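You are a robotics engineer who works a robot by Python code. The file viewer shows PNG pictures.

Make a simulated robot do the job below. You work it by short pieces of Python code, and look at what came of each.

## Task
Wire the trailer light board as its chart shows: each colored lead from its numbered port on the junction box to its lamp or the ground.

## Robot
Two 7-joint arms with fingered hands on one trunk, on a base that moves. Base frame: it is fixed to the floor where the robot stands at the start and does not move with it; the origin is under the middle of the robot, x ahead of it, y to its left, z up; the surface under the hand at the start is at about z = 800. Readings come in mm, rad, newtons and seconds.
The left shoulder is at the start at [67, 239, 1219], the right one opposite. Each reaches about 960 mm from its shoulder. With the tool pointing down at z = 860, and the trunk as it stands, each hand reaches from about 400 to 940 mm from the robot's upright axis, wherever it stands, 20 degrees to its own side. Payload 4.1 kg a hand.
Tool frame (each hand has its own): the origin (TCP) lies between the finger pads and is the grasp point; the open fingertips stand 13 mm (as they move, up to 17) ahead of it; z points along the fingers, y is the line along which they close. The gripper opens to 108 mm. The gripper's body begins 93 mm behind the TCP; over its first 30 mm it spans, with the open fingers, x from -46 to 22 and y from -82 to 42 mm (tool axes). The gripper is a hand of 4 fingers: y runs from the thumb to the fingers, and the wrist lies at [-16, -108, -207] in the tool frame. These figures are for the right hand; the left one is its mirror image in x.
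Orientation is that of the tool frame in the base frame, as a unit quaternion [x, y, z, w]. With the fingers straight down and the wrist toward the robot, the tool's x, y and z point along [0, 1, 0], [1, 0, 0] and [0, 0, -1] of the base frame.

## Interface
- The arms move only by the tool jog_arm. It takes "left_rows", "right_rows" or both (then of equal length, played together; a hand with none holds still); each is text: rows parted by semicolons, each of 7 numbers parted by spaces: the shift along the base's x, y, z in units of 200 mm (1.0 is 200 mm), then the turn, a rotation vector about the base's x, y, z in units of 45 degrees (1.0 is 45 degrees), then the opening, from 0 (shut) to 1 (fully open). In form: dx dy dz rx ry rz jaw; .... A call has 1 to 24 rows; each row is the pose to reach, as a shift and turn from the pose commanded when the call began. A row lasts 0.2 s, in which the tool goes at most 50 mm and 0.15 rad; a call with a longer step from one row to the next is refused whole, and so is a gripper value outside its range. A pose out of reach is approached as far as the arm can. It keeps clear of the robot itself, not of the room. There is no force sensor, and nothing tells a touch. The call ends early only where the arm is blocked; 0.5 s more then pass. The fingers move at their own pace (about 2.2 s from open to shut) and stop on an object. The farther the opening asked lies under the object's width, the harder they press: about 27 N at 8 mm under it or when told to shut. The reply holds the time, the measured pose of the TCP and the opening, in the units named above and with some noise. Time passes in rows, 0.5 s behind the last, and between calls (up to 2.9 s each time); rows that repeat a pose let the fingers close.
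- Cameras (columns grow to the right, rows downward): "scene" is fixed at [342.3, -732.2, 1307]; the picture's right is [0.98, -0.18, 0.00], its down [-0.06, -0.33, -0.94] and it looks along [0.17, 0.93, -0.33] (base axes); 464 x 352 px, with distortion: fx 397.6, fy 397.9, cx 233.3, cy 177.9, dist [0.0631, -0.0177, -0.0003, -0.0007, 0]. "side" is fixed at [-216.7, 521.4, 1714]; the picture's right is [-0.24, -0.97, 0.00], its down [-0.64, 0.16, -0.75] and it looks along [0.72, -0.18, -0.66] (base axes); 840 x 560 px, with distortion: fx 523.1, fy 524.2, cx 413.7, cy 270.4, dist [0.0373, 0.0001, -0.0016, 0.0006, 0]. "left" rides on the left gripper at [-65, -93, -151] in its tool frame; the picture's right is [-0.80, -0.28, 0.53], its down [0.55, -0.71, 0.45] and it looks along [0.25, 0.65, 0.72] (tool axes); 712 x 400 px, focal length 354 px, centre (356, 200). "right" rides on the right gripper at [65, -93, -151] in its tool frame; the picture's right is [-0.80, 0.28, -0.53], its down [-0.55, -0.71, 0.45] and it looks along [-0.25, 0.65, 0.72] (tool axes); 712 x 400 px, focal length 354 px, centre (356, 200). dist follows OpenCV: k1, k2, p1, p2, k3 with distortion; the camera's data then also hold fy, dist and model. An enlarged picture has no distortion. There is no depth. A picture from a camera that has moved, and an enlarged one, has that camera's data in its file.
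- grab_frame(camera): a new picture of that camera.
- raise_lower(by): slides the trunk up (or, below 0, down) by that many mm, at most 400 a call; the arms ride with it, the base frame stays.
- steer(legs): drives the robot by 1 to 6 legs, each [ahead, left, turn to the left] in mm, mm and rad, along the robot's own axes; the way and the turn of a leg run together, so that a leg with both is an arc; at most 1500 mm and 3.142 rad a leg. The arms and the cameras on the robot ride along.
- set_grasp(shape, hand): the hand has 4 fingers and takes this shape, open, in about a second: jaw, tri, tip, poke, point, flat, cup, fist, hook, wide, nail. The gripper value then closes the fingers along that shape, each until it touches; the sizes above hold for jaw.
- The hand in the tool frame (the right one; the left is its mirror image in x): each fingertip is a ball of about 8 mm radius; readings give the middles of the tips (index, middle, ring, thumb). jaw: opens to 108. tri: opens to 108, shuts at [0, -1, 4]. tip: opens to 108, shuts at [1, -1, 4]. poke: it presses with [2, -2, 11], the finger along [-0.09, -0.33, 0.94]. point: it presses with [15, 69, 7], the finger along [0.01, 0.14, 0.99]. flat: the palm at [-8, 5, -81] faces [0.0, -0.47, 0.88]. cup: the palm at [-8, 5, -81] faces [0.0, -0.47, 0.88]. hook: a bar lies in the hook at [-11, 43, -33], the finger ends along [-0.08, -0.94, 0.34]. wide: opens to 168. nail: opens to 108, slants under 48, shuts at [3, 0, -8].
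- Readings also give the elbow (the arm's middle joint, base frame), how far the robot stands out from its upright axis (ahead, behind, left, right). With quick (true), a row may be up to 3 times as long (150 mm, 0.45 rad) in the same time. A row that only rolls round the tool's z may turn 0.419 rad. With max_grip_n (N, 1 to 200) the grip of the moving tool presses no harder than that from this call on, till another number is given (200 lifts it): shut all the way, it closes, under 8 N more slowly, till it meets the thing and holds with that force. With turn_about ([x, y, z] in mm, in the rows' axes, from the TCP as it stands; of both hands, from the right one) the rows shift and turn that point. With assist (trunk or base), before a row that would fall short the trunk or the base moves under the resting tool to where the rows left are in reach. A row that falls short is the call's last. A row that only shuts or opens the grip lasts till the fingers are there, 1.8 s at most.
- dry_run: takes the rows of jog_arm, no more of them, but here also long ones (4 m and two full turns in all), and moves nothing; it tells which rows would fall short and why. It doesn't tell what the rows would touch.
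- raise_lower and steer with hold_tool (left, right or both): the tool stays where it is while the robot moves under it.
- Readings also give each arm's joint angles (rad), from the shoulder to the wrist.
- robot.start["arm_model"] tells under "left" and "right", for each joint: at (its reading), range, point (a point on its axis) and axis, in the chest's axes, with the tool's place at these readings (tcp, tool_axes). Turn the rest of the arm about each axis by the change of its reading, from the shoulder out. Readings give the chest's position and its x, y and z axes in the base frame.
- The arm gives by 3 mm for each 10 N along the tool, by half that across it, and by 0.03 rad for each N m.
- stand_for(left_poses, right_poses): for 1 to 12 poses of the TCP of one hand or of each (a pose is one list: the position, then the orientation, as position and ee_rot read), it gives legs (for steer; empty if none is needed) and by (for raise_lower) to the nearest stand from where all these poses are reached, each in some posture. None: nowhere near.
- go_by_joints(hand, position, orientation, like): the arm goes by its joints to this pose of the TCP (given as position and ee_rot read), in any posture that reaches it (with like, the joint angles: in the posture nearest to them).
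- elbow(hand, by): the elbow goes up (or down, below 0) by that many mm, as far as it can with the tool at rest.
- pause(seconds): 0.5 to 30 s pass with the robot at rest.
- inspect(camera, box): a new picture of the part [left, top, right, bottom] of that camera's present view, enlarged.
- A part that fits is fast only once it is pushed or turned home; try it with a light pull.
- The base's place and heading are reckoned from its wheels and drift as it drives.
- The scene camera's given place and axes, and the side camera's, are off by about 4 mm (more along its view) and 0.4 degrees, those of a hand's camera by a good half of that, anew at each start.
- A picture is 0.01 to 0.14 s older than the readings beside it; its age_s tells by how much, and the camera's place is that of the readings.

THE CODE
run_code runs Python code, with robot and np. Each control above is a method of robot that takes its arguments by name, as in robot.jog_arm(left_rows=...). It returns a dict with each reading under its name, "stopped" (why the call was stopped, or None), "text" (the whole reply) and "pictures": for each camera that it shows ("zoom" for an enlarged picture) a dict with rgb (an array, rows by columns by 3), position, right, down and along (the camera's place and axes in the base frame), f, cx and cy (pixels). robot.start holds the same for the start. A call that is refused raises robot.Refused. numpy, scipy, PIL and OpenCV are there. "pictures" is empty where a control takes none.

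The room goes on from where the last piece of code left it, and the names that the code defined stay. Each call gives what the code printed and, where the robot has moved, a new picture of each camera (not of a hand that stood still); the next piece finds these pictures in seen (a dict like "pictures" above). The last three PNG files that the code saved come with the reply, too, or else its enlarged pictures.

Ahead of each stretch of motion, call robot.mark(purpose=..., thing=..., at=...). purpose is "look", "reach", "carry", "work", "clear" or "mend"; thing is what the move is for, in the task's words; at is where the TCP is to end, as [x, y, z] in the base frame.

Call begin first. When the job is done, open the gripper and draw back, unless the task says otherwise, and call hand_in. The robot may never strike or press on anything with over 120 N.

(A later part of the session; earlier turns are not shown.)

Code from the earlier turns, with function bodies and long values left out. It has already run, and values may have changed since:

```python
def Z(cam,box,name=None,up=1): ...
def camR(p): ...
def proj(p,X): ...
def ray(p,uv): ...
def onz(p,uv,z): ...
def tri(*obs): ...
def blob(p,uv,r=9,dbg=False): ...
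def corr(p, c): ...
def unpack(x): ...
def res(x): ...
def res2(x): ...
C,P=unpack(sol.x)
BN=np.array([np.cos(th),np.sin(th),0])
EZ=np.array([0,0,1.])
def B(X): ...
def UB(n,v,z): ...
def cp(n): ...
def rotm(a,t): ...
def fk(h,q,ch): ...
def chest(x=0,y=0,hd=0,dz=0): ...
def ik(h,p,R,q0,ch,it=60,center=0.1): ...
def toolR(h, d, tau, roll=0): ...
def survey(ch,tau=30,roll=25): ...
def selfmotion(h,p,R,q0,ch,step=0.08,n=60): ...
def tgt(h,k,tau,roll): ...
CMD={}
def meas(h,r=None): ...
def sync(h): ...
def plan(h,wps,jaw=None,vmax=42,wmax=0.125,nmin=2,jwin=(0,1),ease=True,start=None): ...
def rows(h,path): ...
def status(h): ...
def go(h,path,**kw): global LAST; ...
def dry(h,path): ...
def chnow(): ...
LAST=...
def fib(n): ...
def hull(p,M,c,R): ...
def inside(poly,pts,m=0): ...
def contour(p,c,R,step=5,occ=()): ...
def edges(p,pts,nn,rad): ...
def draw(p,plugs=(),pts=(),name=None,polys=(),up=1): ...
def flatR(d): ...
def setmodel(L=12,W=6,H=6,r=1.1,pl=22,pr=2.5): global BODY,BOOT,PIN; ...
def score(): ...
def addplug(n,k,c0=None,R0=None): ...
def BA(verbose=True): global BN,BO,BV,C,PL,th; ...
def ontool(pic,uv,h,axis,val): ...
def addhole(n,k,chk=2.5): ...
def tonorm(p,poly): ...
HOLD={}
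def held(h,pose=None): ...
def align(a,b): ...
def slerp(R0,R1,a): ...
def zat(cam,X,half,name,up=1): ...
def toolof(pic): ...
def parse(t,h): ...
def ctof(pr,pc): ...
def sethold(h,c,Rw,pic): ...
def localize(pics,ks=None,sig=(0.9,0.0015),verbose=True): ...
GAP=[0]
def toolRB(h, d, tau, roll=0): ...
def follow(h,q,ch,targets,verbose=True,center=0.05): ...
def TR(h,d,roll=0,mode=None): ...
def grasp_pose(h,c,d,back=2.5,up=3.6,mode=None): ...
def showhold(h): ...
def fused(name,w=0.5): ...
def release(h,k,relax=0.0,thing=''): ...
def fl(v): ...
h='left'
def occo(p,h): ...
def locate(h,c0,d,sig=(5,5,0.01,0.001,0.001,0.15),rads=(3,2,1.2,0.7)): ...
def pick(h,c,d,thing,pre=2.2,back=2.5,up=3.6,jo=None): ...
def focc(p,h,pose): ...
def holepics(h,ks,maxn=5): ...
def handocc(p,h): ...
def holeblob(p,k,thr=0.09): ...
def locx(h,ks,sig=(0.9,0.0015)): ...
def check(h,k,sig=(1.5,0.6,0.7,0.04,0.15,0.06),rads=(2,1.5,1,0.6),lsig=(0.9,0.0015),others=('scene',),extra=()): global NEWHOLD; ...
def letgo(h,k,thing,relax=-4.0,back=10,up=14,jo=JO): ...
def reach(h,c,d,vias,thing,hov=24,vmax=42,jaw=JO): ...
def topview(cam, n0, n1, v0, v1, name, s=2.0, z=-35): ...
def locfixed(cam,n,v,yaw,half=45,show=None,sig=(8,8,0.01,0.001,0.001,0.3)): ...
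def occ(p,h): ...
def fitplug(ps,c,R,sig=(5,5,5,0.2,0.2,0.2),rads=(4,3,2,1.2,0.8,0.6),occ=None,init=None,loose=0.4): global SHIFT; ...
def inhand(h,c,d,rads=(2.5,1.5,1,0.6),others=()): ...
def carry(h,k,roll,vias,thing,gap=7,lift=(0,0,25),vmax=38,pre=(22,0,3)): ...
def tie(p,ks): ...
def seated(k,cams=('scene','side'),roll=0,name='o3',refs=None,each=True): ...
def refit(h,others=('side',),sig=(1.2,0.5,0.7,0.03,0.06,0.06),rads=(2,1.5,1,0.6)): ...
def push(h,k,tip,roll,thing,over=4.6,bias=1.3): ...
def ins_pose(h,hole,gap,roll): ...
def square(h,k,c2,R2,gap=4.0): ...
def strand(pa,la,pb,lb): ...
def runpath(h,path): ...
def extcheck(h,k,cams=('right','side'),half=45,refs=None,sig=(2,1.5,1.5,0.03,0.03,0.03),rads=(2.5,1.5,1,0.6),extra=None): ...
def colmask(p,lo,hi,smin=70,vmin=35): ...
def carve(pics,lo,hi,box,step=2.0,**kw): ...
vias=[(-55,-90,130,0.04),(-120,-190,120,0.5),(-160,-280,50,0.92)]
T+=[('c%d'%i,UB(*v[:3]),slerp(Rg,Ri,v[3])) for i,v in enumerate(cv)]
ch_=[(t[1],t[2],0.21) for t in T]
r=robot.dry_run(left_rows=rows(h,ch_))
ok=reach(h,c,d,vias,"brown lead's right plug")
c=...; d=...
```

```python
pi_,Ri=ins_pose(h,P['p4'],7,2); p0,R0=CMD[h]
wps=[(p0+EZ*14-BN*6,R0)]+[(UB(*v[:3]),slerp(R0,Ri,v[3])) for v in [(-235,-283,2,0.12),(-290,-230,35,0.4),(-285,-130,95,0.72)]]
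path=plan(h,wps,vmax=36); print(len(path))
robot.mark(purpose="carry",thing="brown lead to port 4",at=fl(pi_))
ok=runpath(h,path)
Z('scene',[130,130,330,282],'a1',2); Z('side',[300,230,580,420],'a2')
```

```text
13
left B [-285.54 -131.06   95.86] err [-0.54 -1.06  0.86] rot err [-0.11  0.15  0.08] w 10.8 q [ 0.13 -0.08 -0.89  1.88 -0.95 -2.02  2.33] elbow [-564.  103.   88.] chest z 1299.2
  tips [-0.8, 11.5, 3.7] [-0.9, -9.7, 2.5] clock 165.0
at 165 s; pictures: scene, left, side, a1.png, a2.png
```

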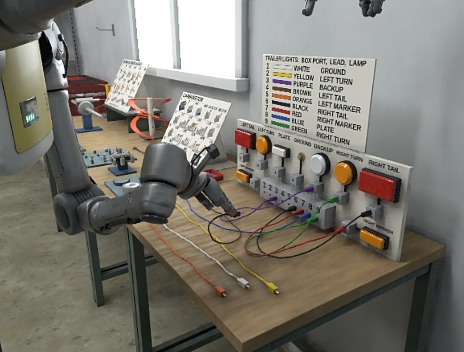

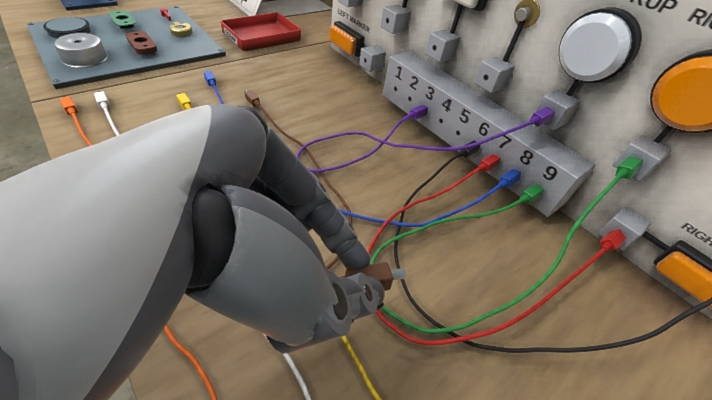

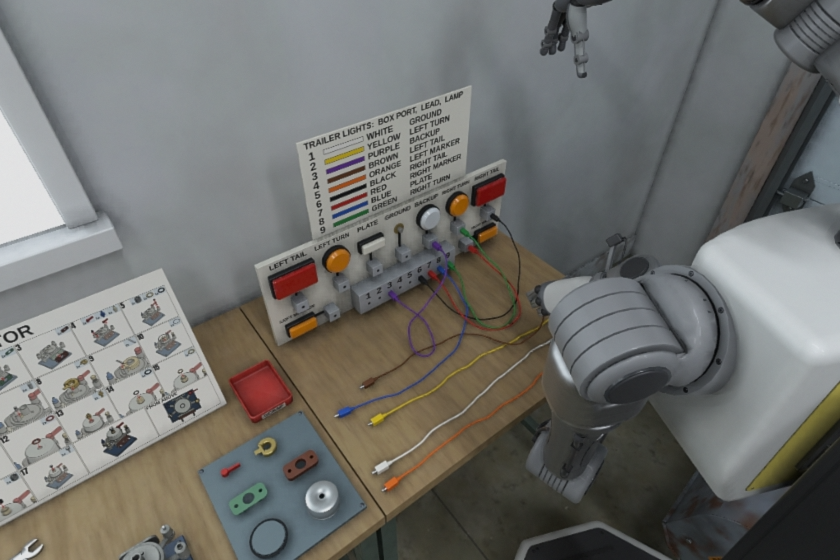

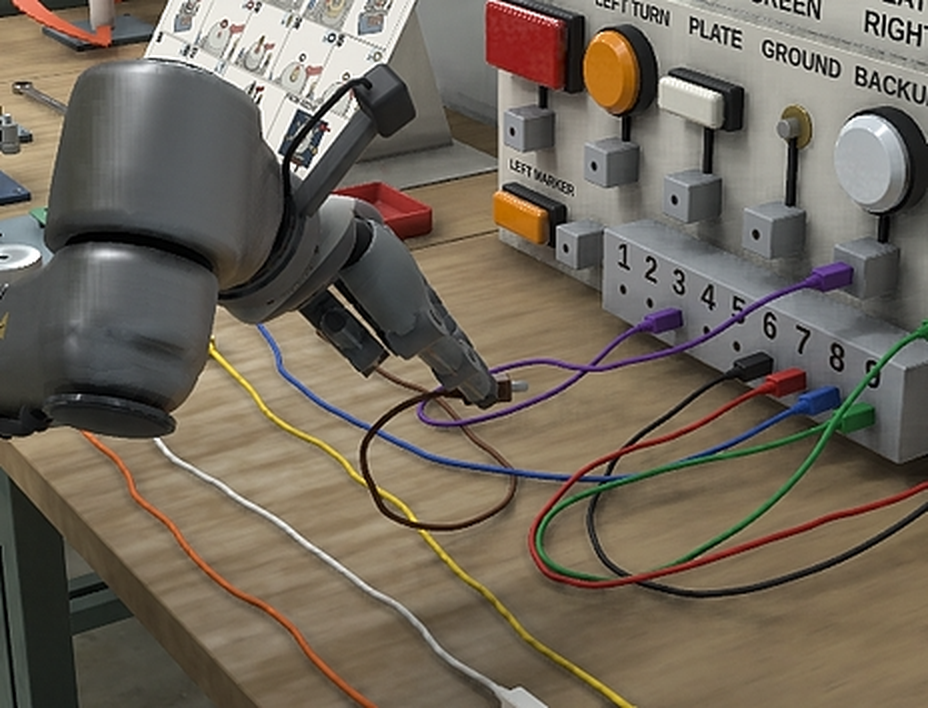

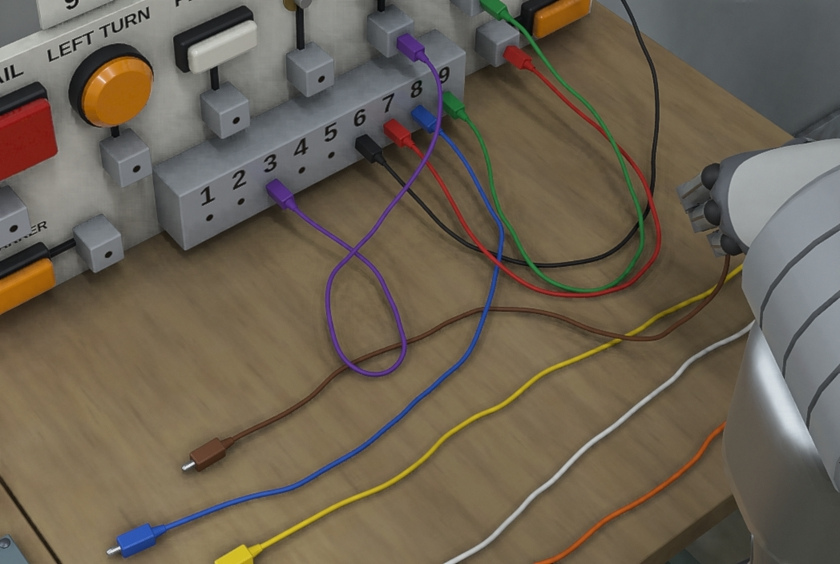

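```python
refit(h,others=('scene',))
pi_,Ri=ins_pose(h,P['p4'],7,2); p0,R0=CMD[h]
wps=[(UB(*v[:3]),slerp(R0,Ri,v[3])) for v in [(-205,-30,112,0.7),(-95,26,62,1)]]+[(pi_-BN*11+EZ*11,Ri),(pi_,Ri)]
path=plan(h,wps,vmax=36); print(len(path)); GAP[0]=7
robot.mark(purpose="carry",thing="brown lead to port 4",at=fl(pi_))
ok=runpath(h,path)
if ok: c2,R2,tip=check(h,'p4',sig=(1,0.5,0.6,0.04,0.1,0.05))
```

```text
hold: centre [ 5.22  0.92 -5.56] tip [26.91  0.43 -5.97] rpy [ 0.19  1.08 -1.27]
 fit [-0.04 -0.04 -0.37] shift [ 1.22 -0.49 -0.45] inl 0.88 148
12
left B [-33.24  29.05   5.56] err [1.97 0.5  0.37] rot err [-0.07 -0.13 -0.07] w 10.6 q [ 0.36  0.07 -0.3   1.36 -0.72 -1.68  2.55] elbow [-448.  124.  108.] chest z 1298.2
  tips [-0.8, 11.5, 3.7] [-0.9, -9.7, 2.5] clock 169.0
 loc ['p4', 'p5', 'p2', 'GND', 'p1'] [0.31 0.51 1.24] [-0.05 -0.01 -0.05] res 0.07
hand tip [-5.46 -0.02  0.32] axis [ 1.   -0.01 -0.02] slip [ 0.05  0.04 -0.02] [-0.3  0.9 -0.1] inl 0.86 77
both tip [-5.43 -0.2   0.4 ] axis [ 1.   -0.02 -0.  ] slip [ 0.08  0.23 -0.2 ] [-0.6  0.3 -1.1] inl 0.75 119
 tool-cmd [2.69 0.7  1.01]
at 169 s; pictures: scene, left, side, o2.png, o1.png
```

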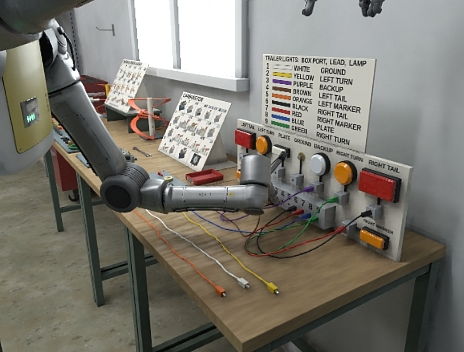

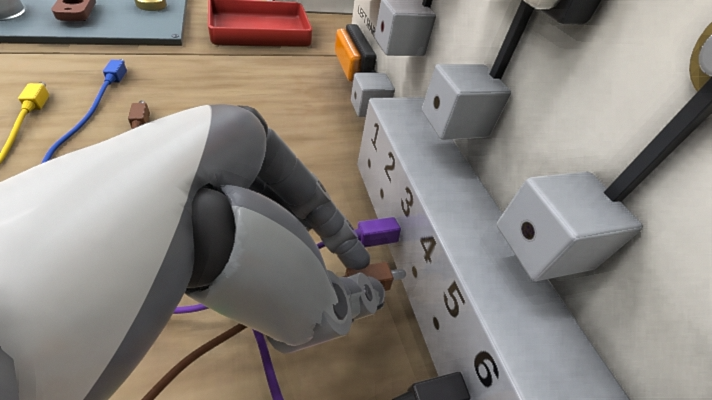

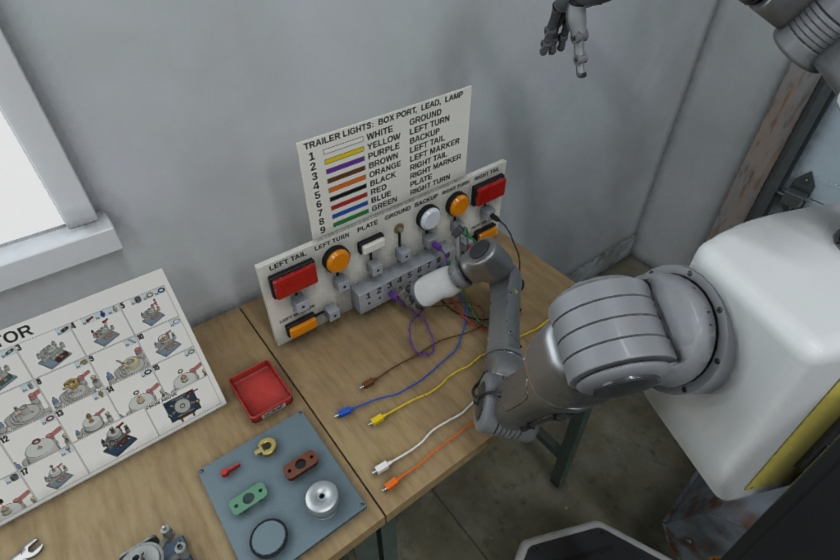

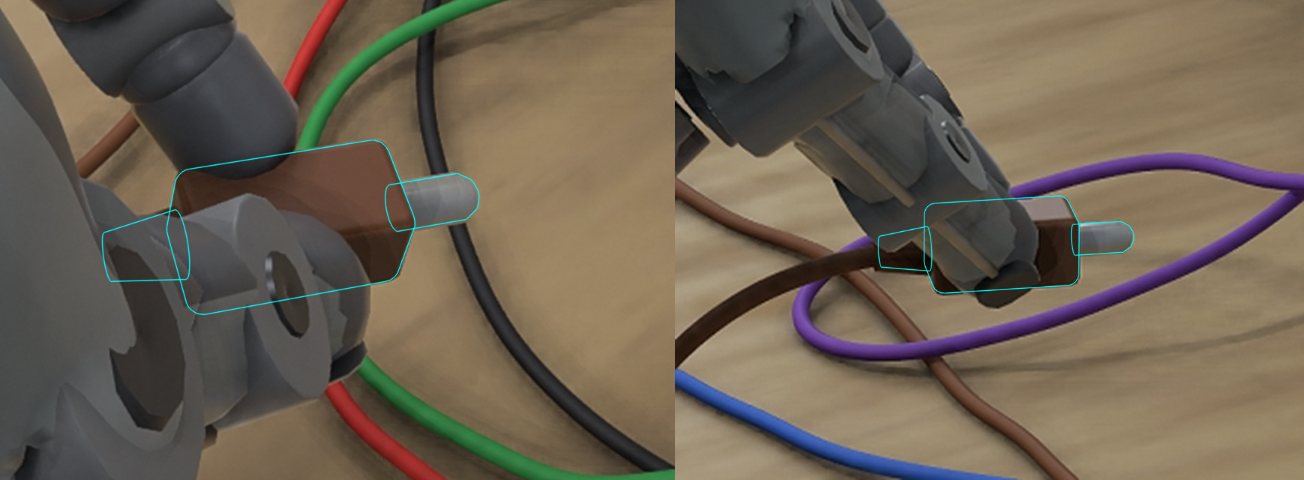

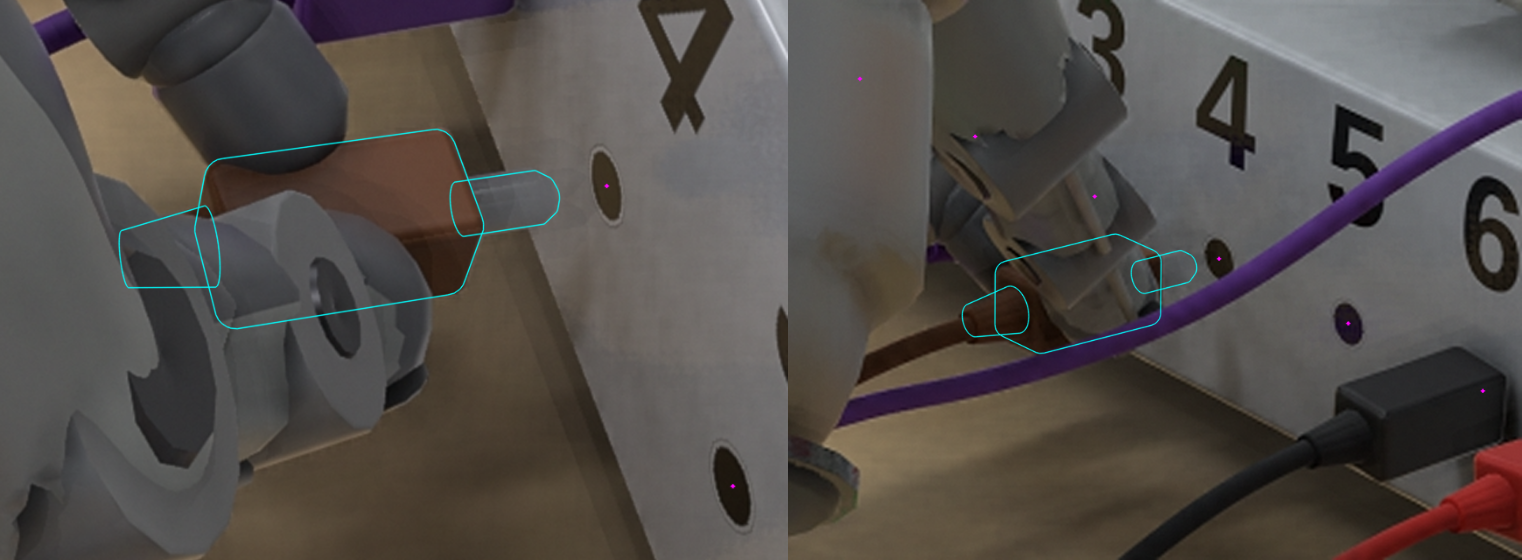

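```python
HOLD[h]=NEWHOLD
ok=push(h,'p4',tip,2,"brown plug into port 4",over=4.5,bias=1.3)
c2,R2,tip=check(h,'p4',sig=(2,0.6,0.7,0.04,0.1,0.06))
```

```text
left B [-17.69  27.83   5.06] err [-2.42 -0.88  1.57] rot err [-0.24 -0.06 -0.  ] w 10.9 q [ 0.39  0.08 -0.29  1.29 -0.7  -1.65  2.56] elbow [-435.  118.  116.] chest z 1297.9
  tips [-0.8, 11.5, 3.7] [-0.9, -9.7, 2.5] clock 170.7
 loc ['p5', 'p2', 'GND', 'PLATE', 'p1'] [ 0.2  -0.03 -0.32] [-0.01 -0.01 -0.02] res 0.04
hand tip [ 9.78  0.26 -0.35] axis [1.   0.01 0.02] slip [-0.31  0.31  0.19] [-0.3 -1.7  1.5] inl 0.86 43
both tip [ 9.75  0.18 -0.03] axis [1.   0.01 0.04] slip [-0.32  0.28  0.18] [ 0.1 -2.5  1.4] inl 0.8 84
 tool-cmd [-1.73 -0.    1.16]
at 171 s; pictures: scene, left, side, o1.png
```

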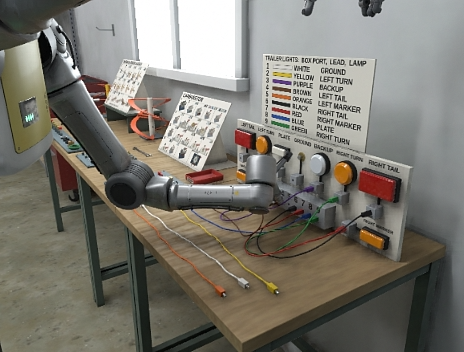

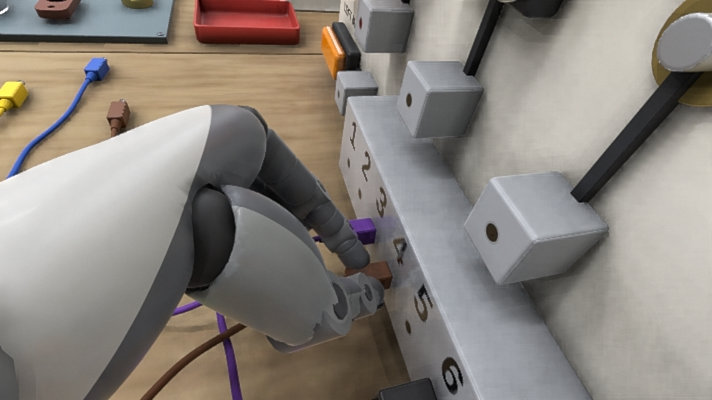

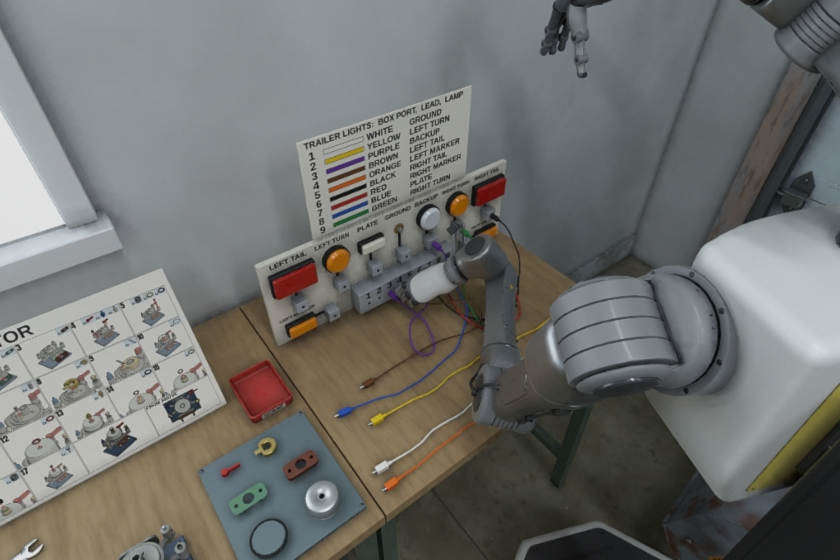

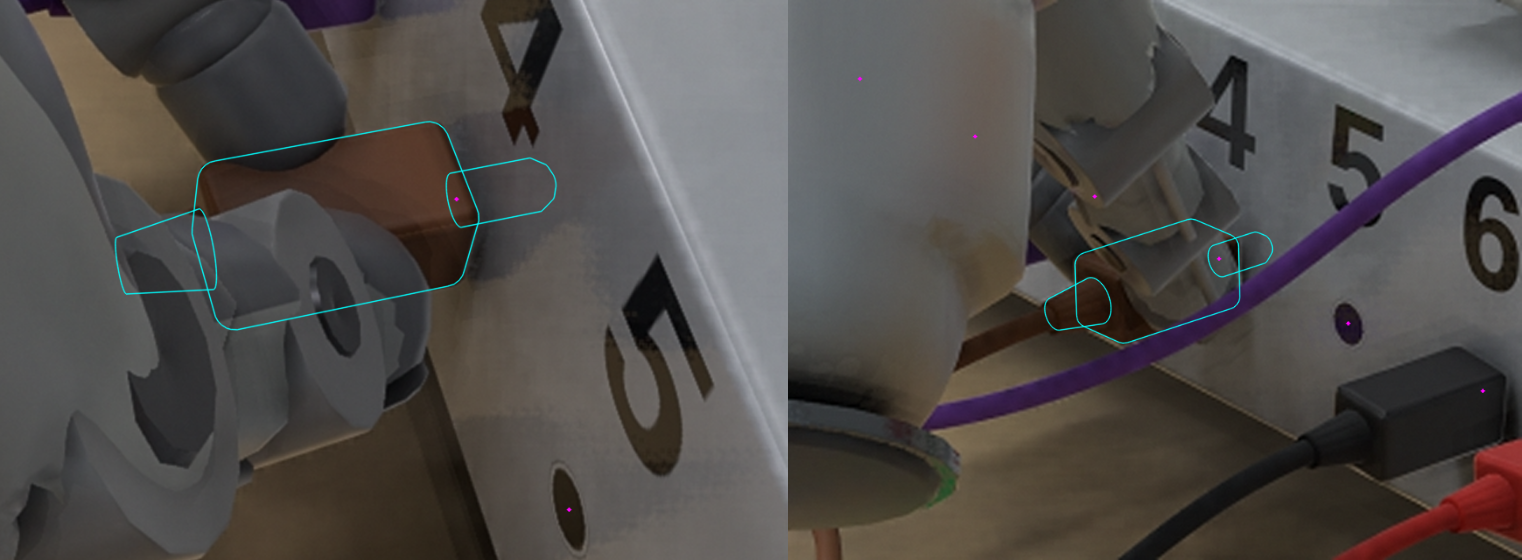

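```python
ok=letgo(h,'p4',"brown plug in port 4",relax=-4.5,back=8,up=18,jo=0.18)
c,d=locfixed('scene',-370,-215,-90,show='o1')
pg,Rg=grasp_pose(h,c,d); p0,R0=CMD[h]
q=np.array(LAST['left_joint angles']); ch=chnow()
vias=[(-65,25,70,0.03),(-200,-60,90,0.45),(-345,-180,50,0.92)]
Ri=TR(h,BN,4.5)
T=[('v%d'%i,UB(*v[:3]),slerp(R0,Rg,v[3])) for i,v in enumerate(vias)]+[('g',pg,Rg)]
cv=[(-350,-195,30,0.08),(-250,-130,95,0.45),(-150,-50,105,0.85),(-80,-5,55,1),(-35,0,4,1)]
T+=[('c%d'%i,UB(*v[:3]),slerp(Rg,Ri,v[3])) for i,v in enumerate(cv)]
follow(h,q,ch,T)
r=robot.dry_run(left_rows=rows(h,[(t[1],t[2],0.21) for t in T])); print(r['text'])
Z(h,[280,180,480,360],'a1')
```

```text
left B [-39.32  29.55  18.06] err [0.28 0.62 1.  ] rot err [-0.2  -0.01 -0.13] w 18.4 q [ 0.35  0.06 -0.3   1.4  -0.74 -1.7   2.52] elbow [-451.  127.  106.] chest z 1297.7
  tips [-0.4, 17.1, 4.0] [-0.1, -18.3, 2.6] clock 172.6
plug [-371.4 -216.6  -33. ] yaw -89.5 inl 0.86
v0 err 0 mg 0.32 [ 0.31 -0.08 -0.15  1.56 -0.92 -1.67  2.27] elbow [-487.   81.  104.]
v1 err 0 mg 0.31 [-0.02 -0.   -0.54  2.06 -0.79 -1.51  1.89] elbow [-592.  155.   76.]
v2 err 0 mg 0.37 [-0.11  0.19 -0.91  2.14 -0.56 -1.22  1.68] elbow [-608.  232.   79.]
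g err 0 mg 0.4 [-0.11  0.22 -0.97  1.91 -0.59 -0.97  1.77] elbow [-606.  241.   81.]
c0 err 0 mg 0.45 [-0.1   0.18 -0.93  2.07 -0.59 -1.18  1.74] elbow [-605.  228.   79.]
c1 err 0 mg 0.38 [-0.02 -0.02 -0.71  2.07 -0.78 -1.53  1.87] elbow [-599.  145.   77.]
c2 err 0 mg 0.25 [ 0.2  -0.15 -0.37  1.81 -0.94 -1.75  2.13] elbow [-540.   71.   95.]
c3 err 0 mg 0.25 [ 0.31 -0.13 -0.17  1.52 -0.92 -1.69  2.34] elbow [-495.   63.  107.]
c4 err 0 mg 0.27 [ 0.38 -0.09 -0.12  1.29 -0.87 -1.55  2.46] elbow [-467.   68.  115.]
every row is in reach
left fingertips at the last pose, as now bent (base frame): [[659.0, 309.0, 839.0], [623.0, 274.0, 882.0], [607.0, 266.0, 875.0], [672.0, 277.0, 842.0]]
at 173 s; pictures: scene, left, side, o1.png, a1.png
```

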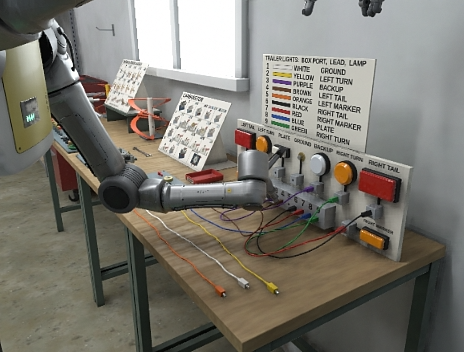

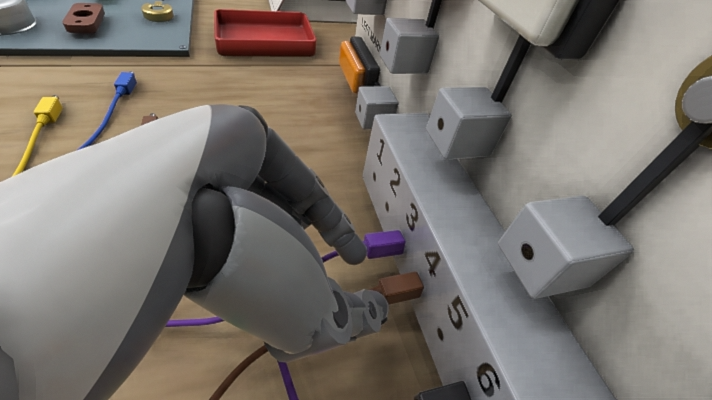

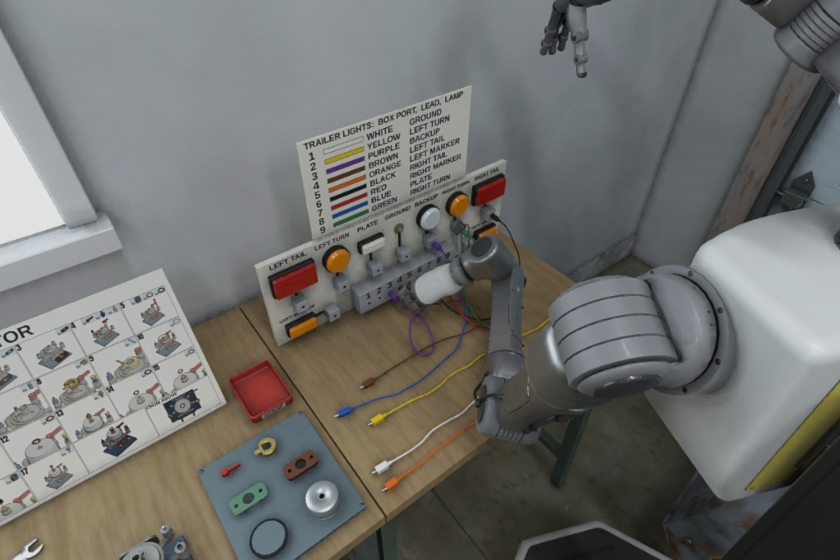

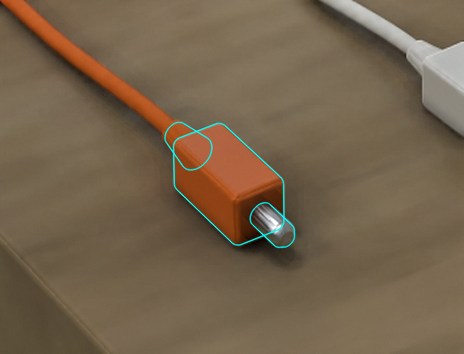

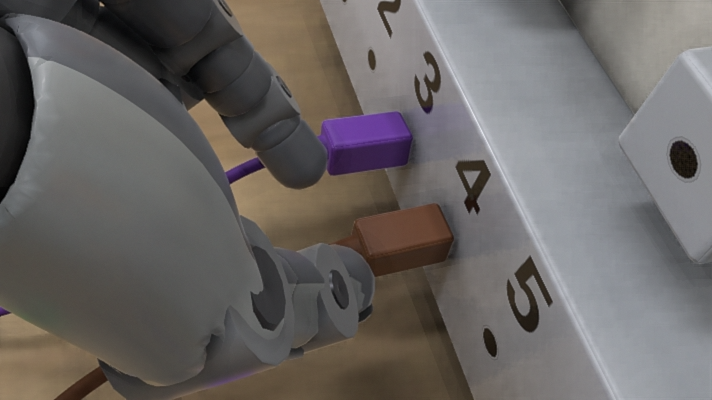

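```python
ok=reach(h,c,d,vias,"orange lead's right plug")
if ok: c,d=locate(h,c,d)
```

```text
left B [-372.75 -207.64   -3.74] err [-0.27  0.17  0.47] rot err [ 0.05 -0.02  0.28] w 22.5 q [ 0.01  0.32 -1.1   2.   -0.56 -1.13  1.92] elbow [-550.  260.   88.] chest z 1299.1
  tips [-0.6, 18.4, 4.2] [1.2, -20.5, 2.9] clock 176.4
plug [-370.42 -215.78  -33.  ] yaw -89.8 moved [-0.82  0.99] inl 0.97 90 cmd-tool [ 0.61 -0.31 -0.33]
at 176 s; pictures: scene, left, side, a.png, o1.png
```

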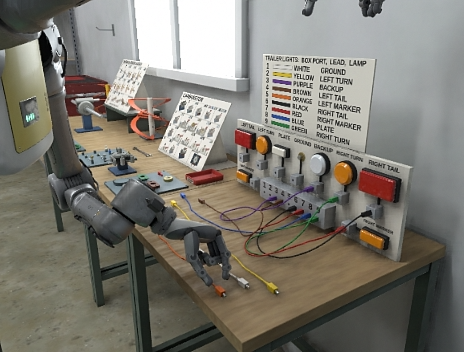

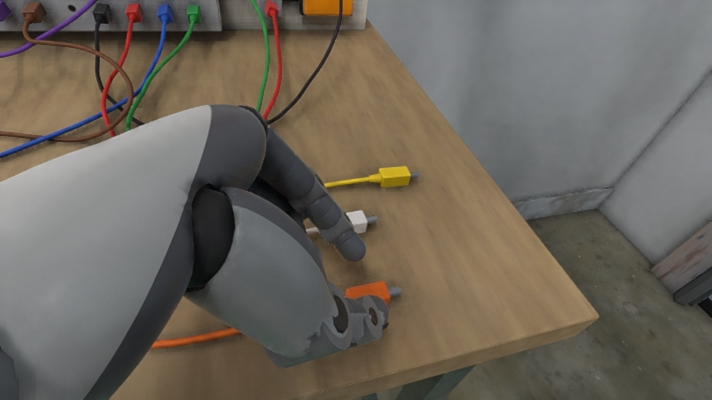

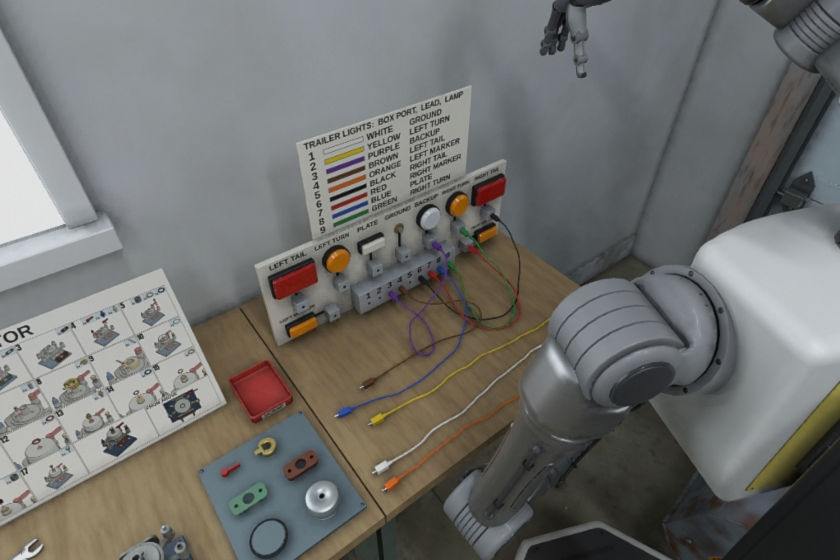

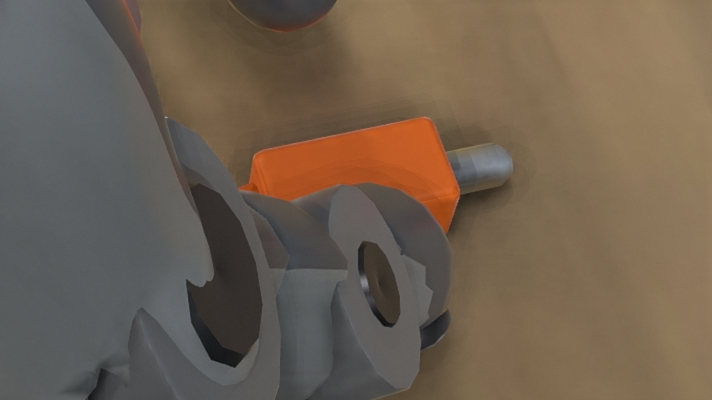

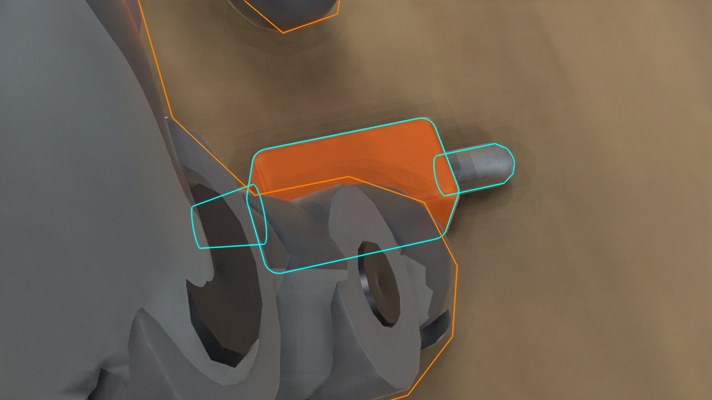

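```python
pg,Rg=pick(h,c,d,"orange lead's right plug",pre=2.2,back=2.8,up=3.6)
inhand(h,c,d,others=('scene',))
pa=Z('side',[370,250,510,350],'a1'); pb=Z('scene',[215,175,315,250],'a2',2); pl=Z('left',[0,0,270,150])
for nm,lo,hi,kw in [('purple',125,150,{})]:
    pts=carve([pa,pb],lo,hi,(-200,10,-110,130,-38,90),**kw)
    for v0 in range(-80,100,15):
        q=pts[(abs(pts[:,1]-v0)<3)&(pts[:,0]>-130)]
        if len(q): print(nm,v0,q.mean(0).round(0),q.std(0).round(0),len(q))
```

```text
left B [-372.74 -211.76  -26.94] err [-1.91 -0.78  1.27] rot err [-0.05  0.21  0.05] w 14.9 q [ 0.01  0.32 -1.1   1.93 -0.58 -1.06  1.96] elbow [-549.  263.   86.] chest z 1299.1
  tips [-1.8, 9.8, 2.9] [-0.9, -10.9, 1.6] clock 178.7
 hold: centre [ 5.47  0.5  -5.75] tip [27.17  0.13 -5.83] rpy [-0.58  0.22 -0.98]
 fit [ 0.43 -0.5  -0.33] shift [-0.14 -0.19 -0.18] inl 0.82 144
purple -80 [-25. -80.  71.] [10.  1.  2.] 63
purple -65 [-59. -65.  52.] [2. 1. 2.] 16
purple -50 [-70. -50.  35.] [1. 2. 2.] 14
purple -35 [-83. -35.  44.] [ 5.  1. 11.] 42
purple -20 [-87. -20.  33.] [ 6.  2. 13.] 39
purple -5 [-88.  -5.  21.] [ 6.  1. 12.] 18
purple 10 [-92.  10.  16.] [4. 2. 7.] 13
purple 25 [-92.  25.   0.] [2. 1. 4.] 9
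purple 40 [-100.   41.  -18.] [26.  1.  4.] 61
purple 55 [-26.  55.  -5.] [31.  1.  9.] 163
purple 70 [-61.  69. -14.] [40.  1. 16.] 45
purple 85 [-111.   85.  -15.] [2. 1. 1.] 10
at 179 s; pictures: scene, left, side, o2.png, a1.png, a2.png
```

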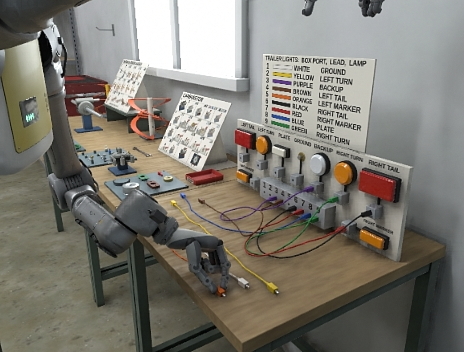

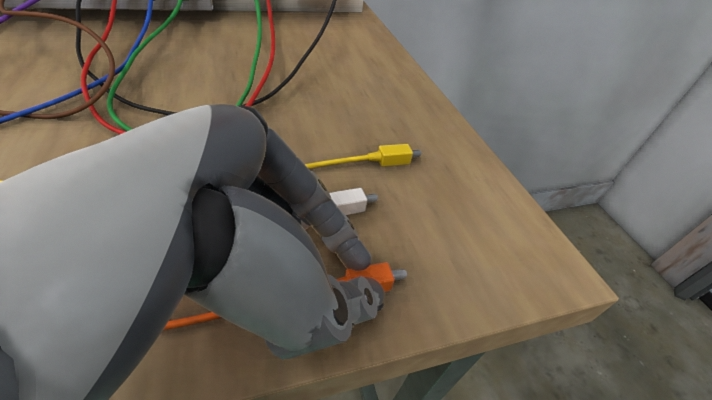

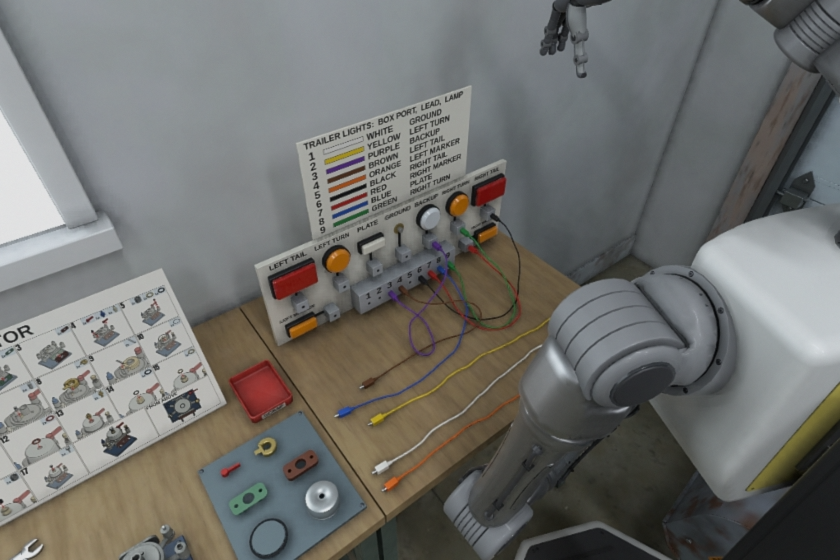

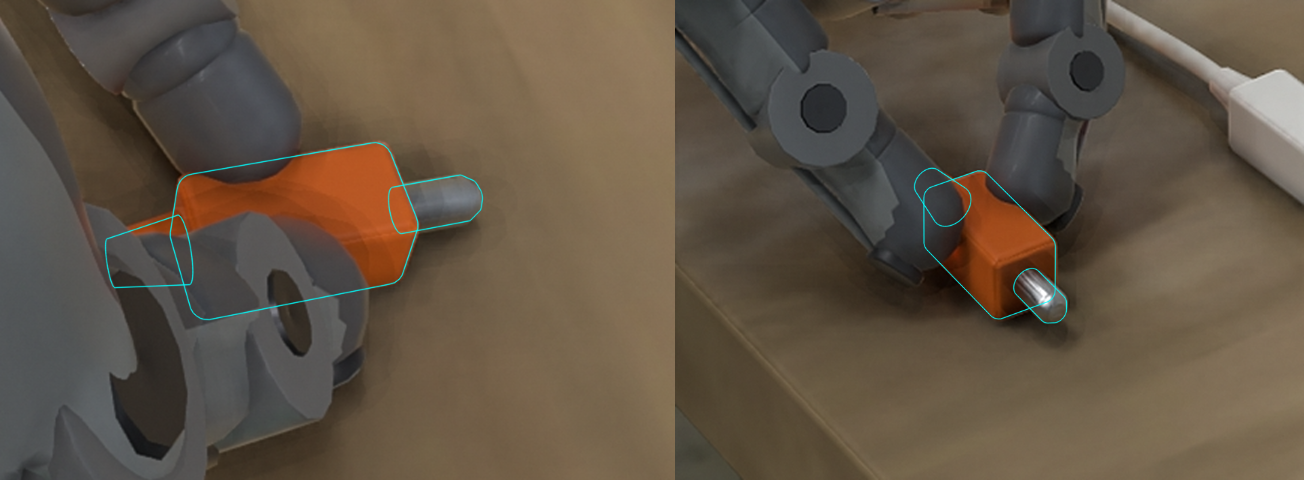

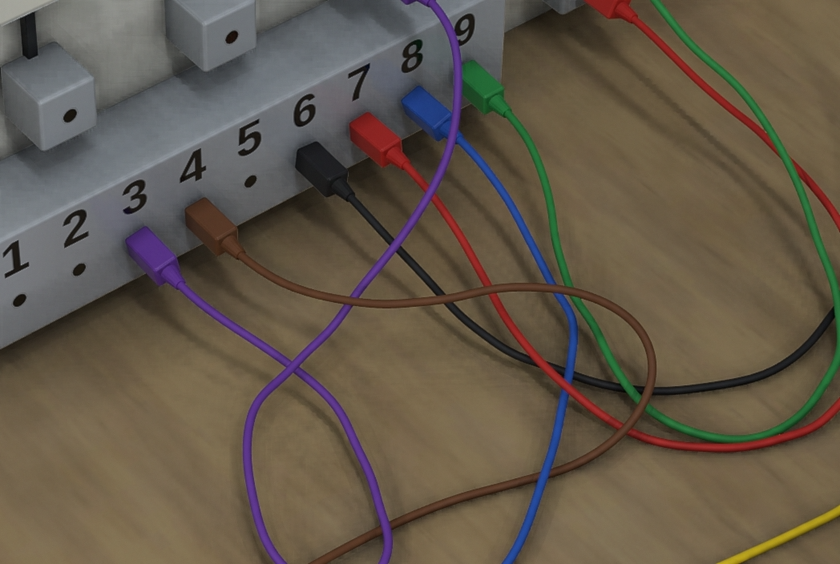

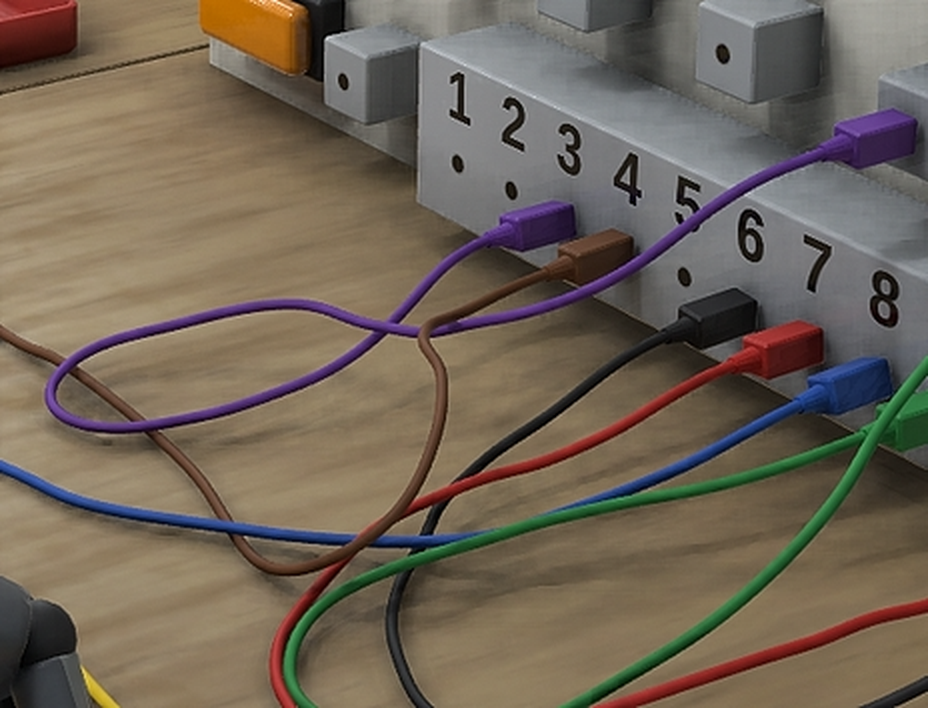

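```python
ok=carry(h,'p5',4.5,[(-335,-200,40,0.1),(-245,-160,88,0.45),(-140,-80,102,0.85),(-66,-6,58,1)],"orange lead to port 5",gap=7,lift=(3,0,18),vmax=38,pre=(7,0,14))
if ok: c2,R2,tip=check(h,'p5',sig=(1,0.5,0.6,0.04,0.1,0.05))
```

```text
left B [-35.6   -3.15   5.16] err [-0.22 -2.4  -0.3 ] rot err [0.07 0.16 0.19] w 0.2 q [ 0.4   0.05 -0.33  1.33 -0.68 -1.7   2.58] elbow [-442.  107.  116.] chest z 1297.9
  tips [-1.8, 4.9, 4.7] [-1.7, -5.2, 3.3] clock 183.0
 loc ['p5', 'GND', 'p2', 'PLATE', 'p1'] [-0.01  0.87 -0.36] [-0.02 -0.01 -0.1 ] res 0.14
hand tip [-8.07 -2.1  -2.61] axis [ 0.99 -0.03 -0.13] slip [-1.29 -0.29 -0.42] [ 0.   7.2 -1.4] inl 0.66 73
both tip [-8.15 -2.1  -1.94] axis [ 1.   -0.03 -0.06] slip [-1.5  -0.23 -1.12] [ 0.   3.5 -1.7] inl 0.54 123
 tool-cmd [ 1.62 -0.45  0.83]
at 183 s; pictures: scene, left, side, o1.png
```

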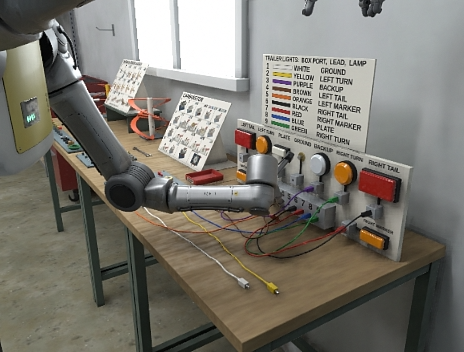

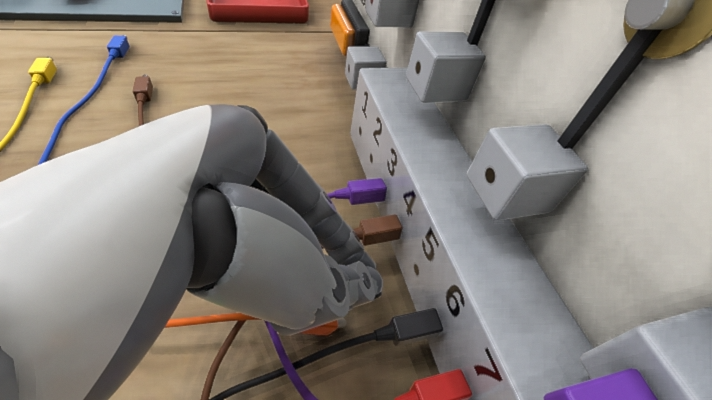

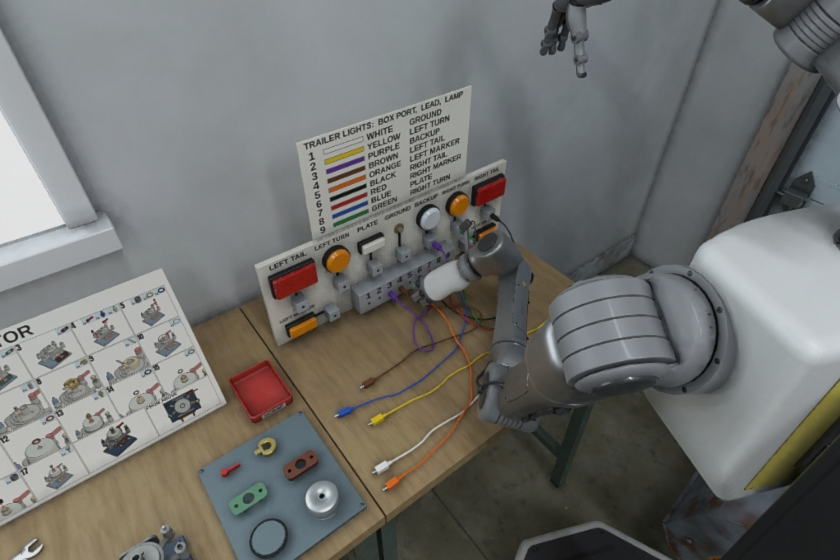

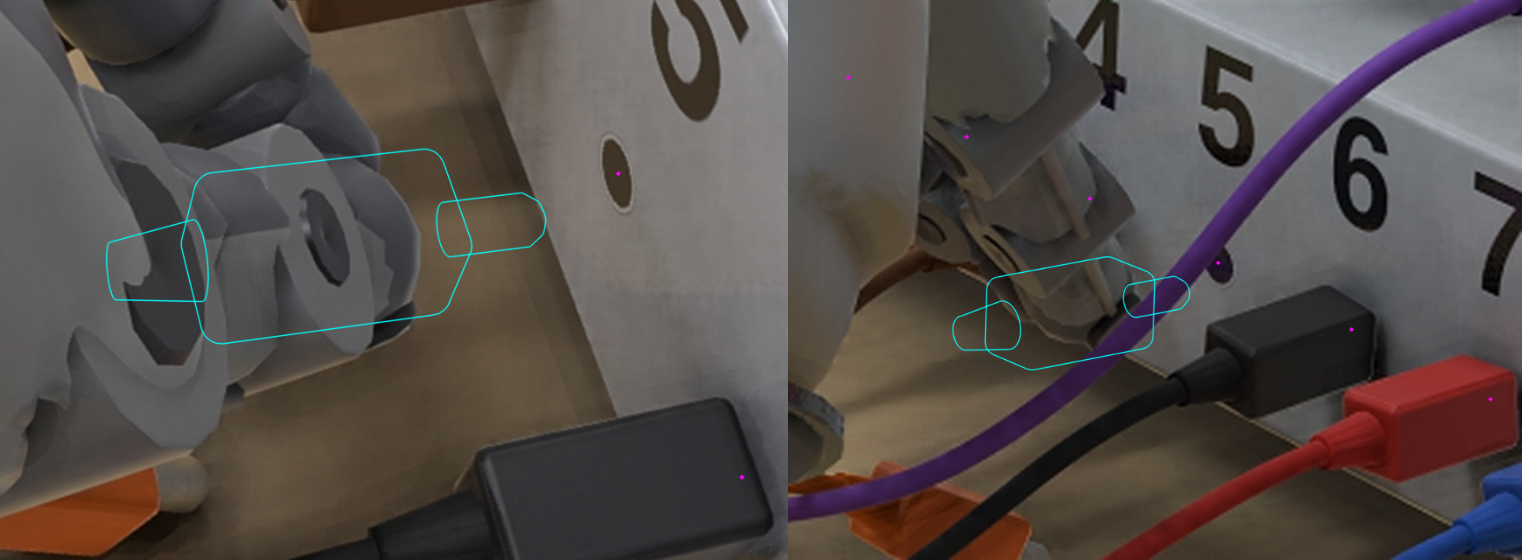

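```python
pa=Z('side',[370,250,510,350],'a1'); pb=Z('scene',[240,190,310,243],'a2',2); pl=Z('left',[140,230,440,400],'a3',2)
```

```text
at 183 s; pictures: a1.png, a2.png, a3.png
```

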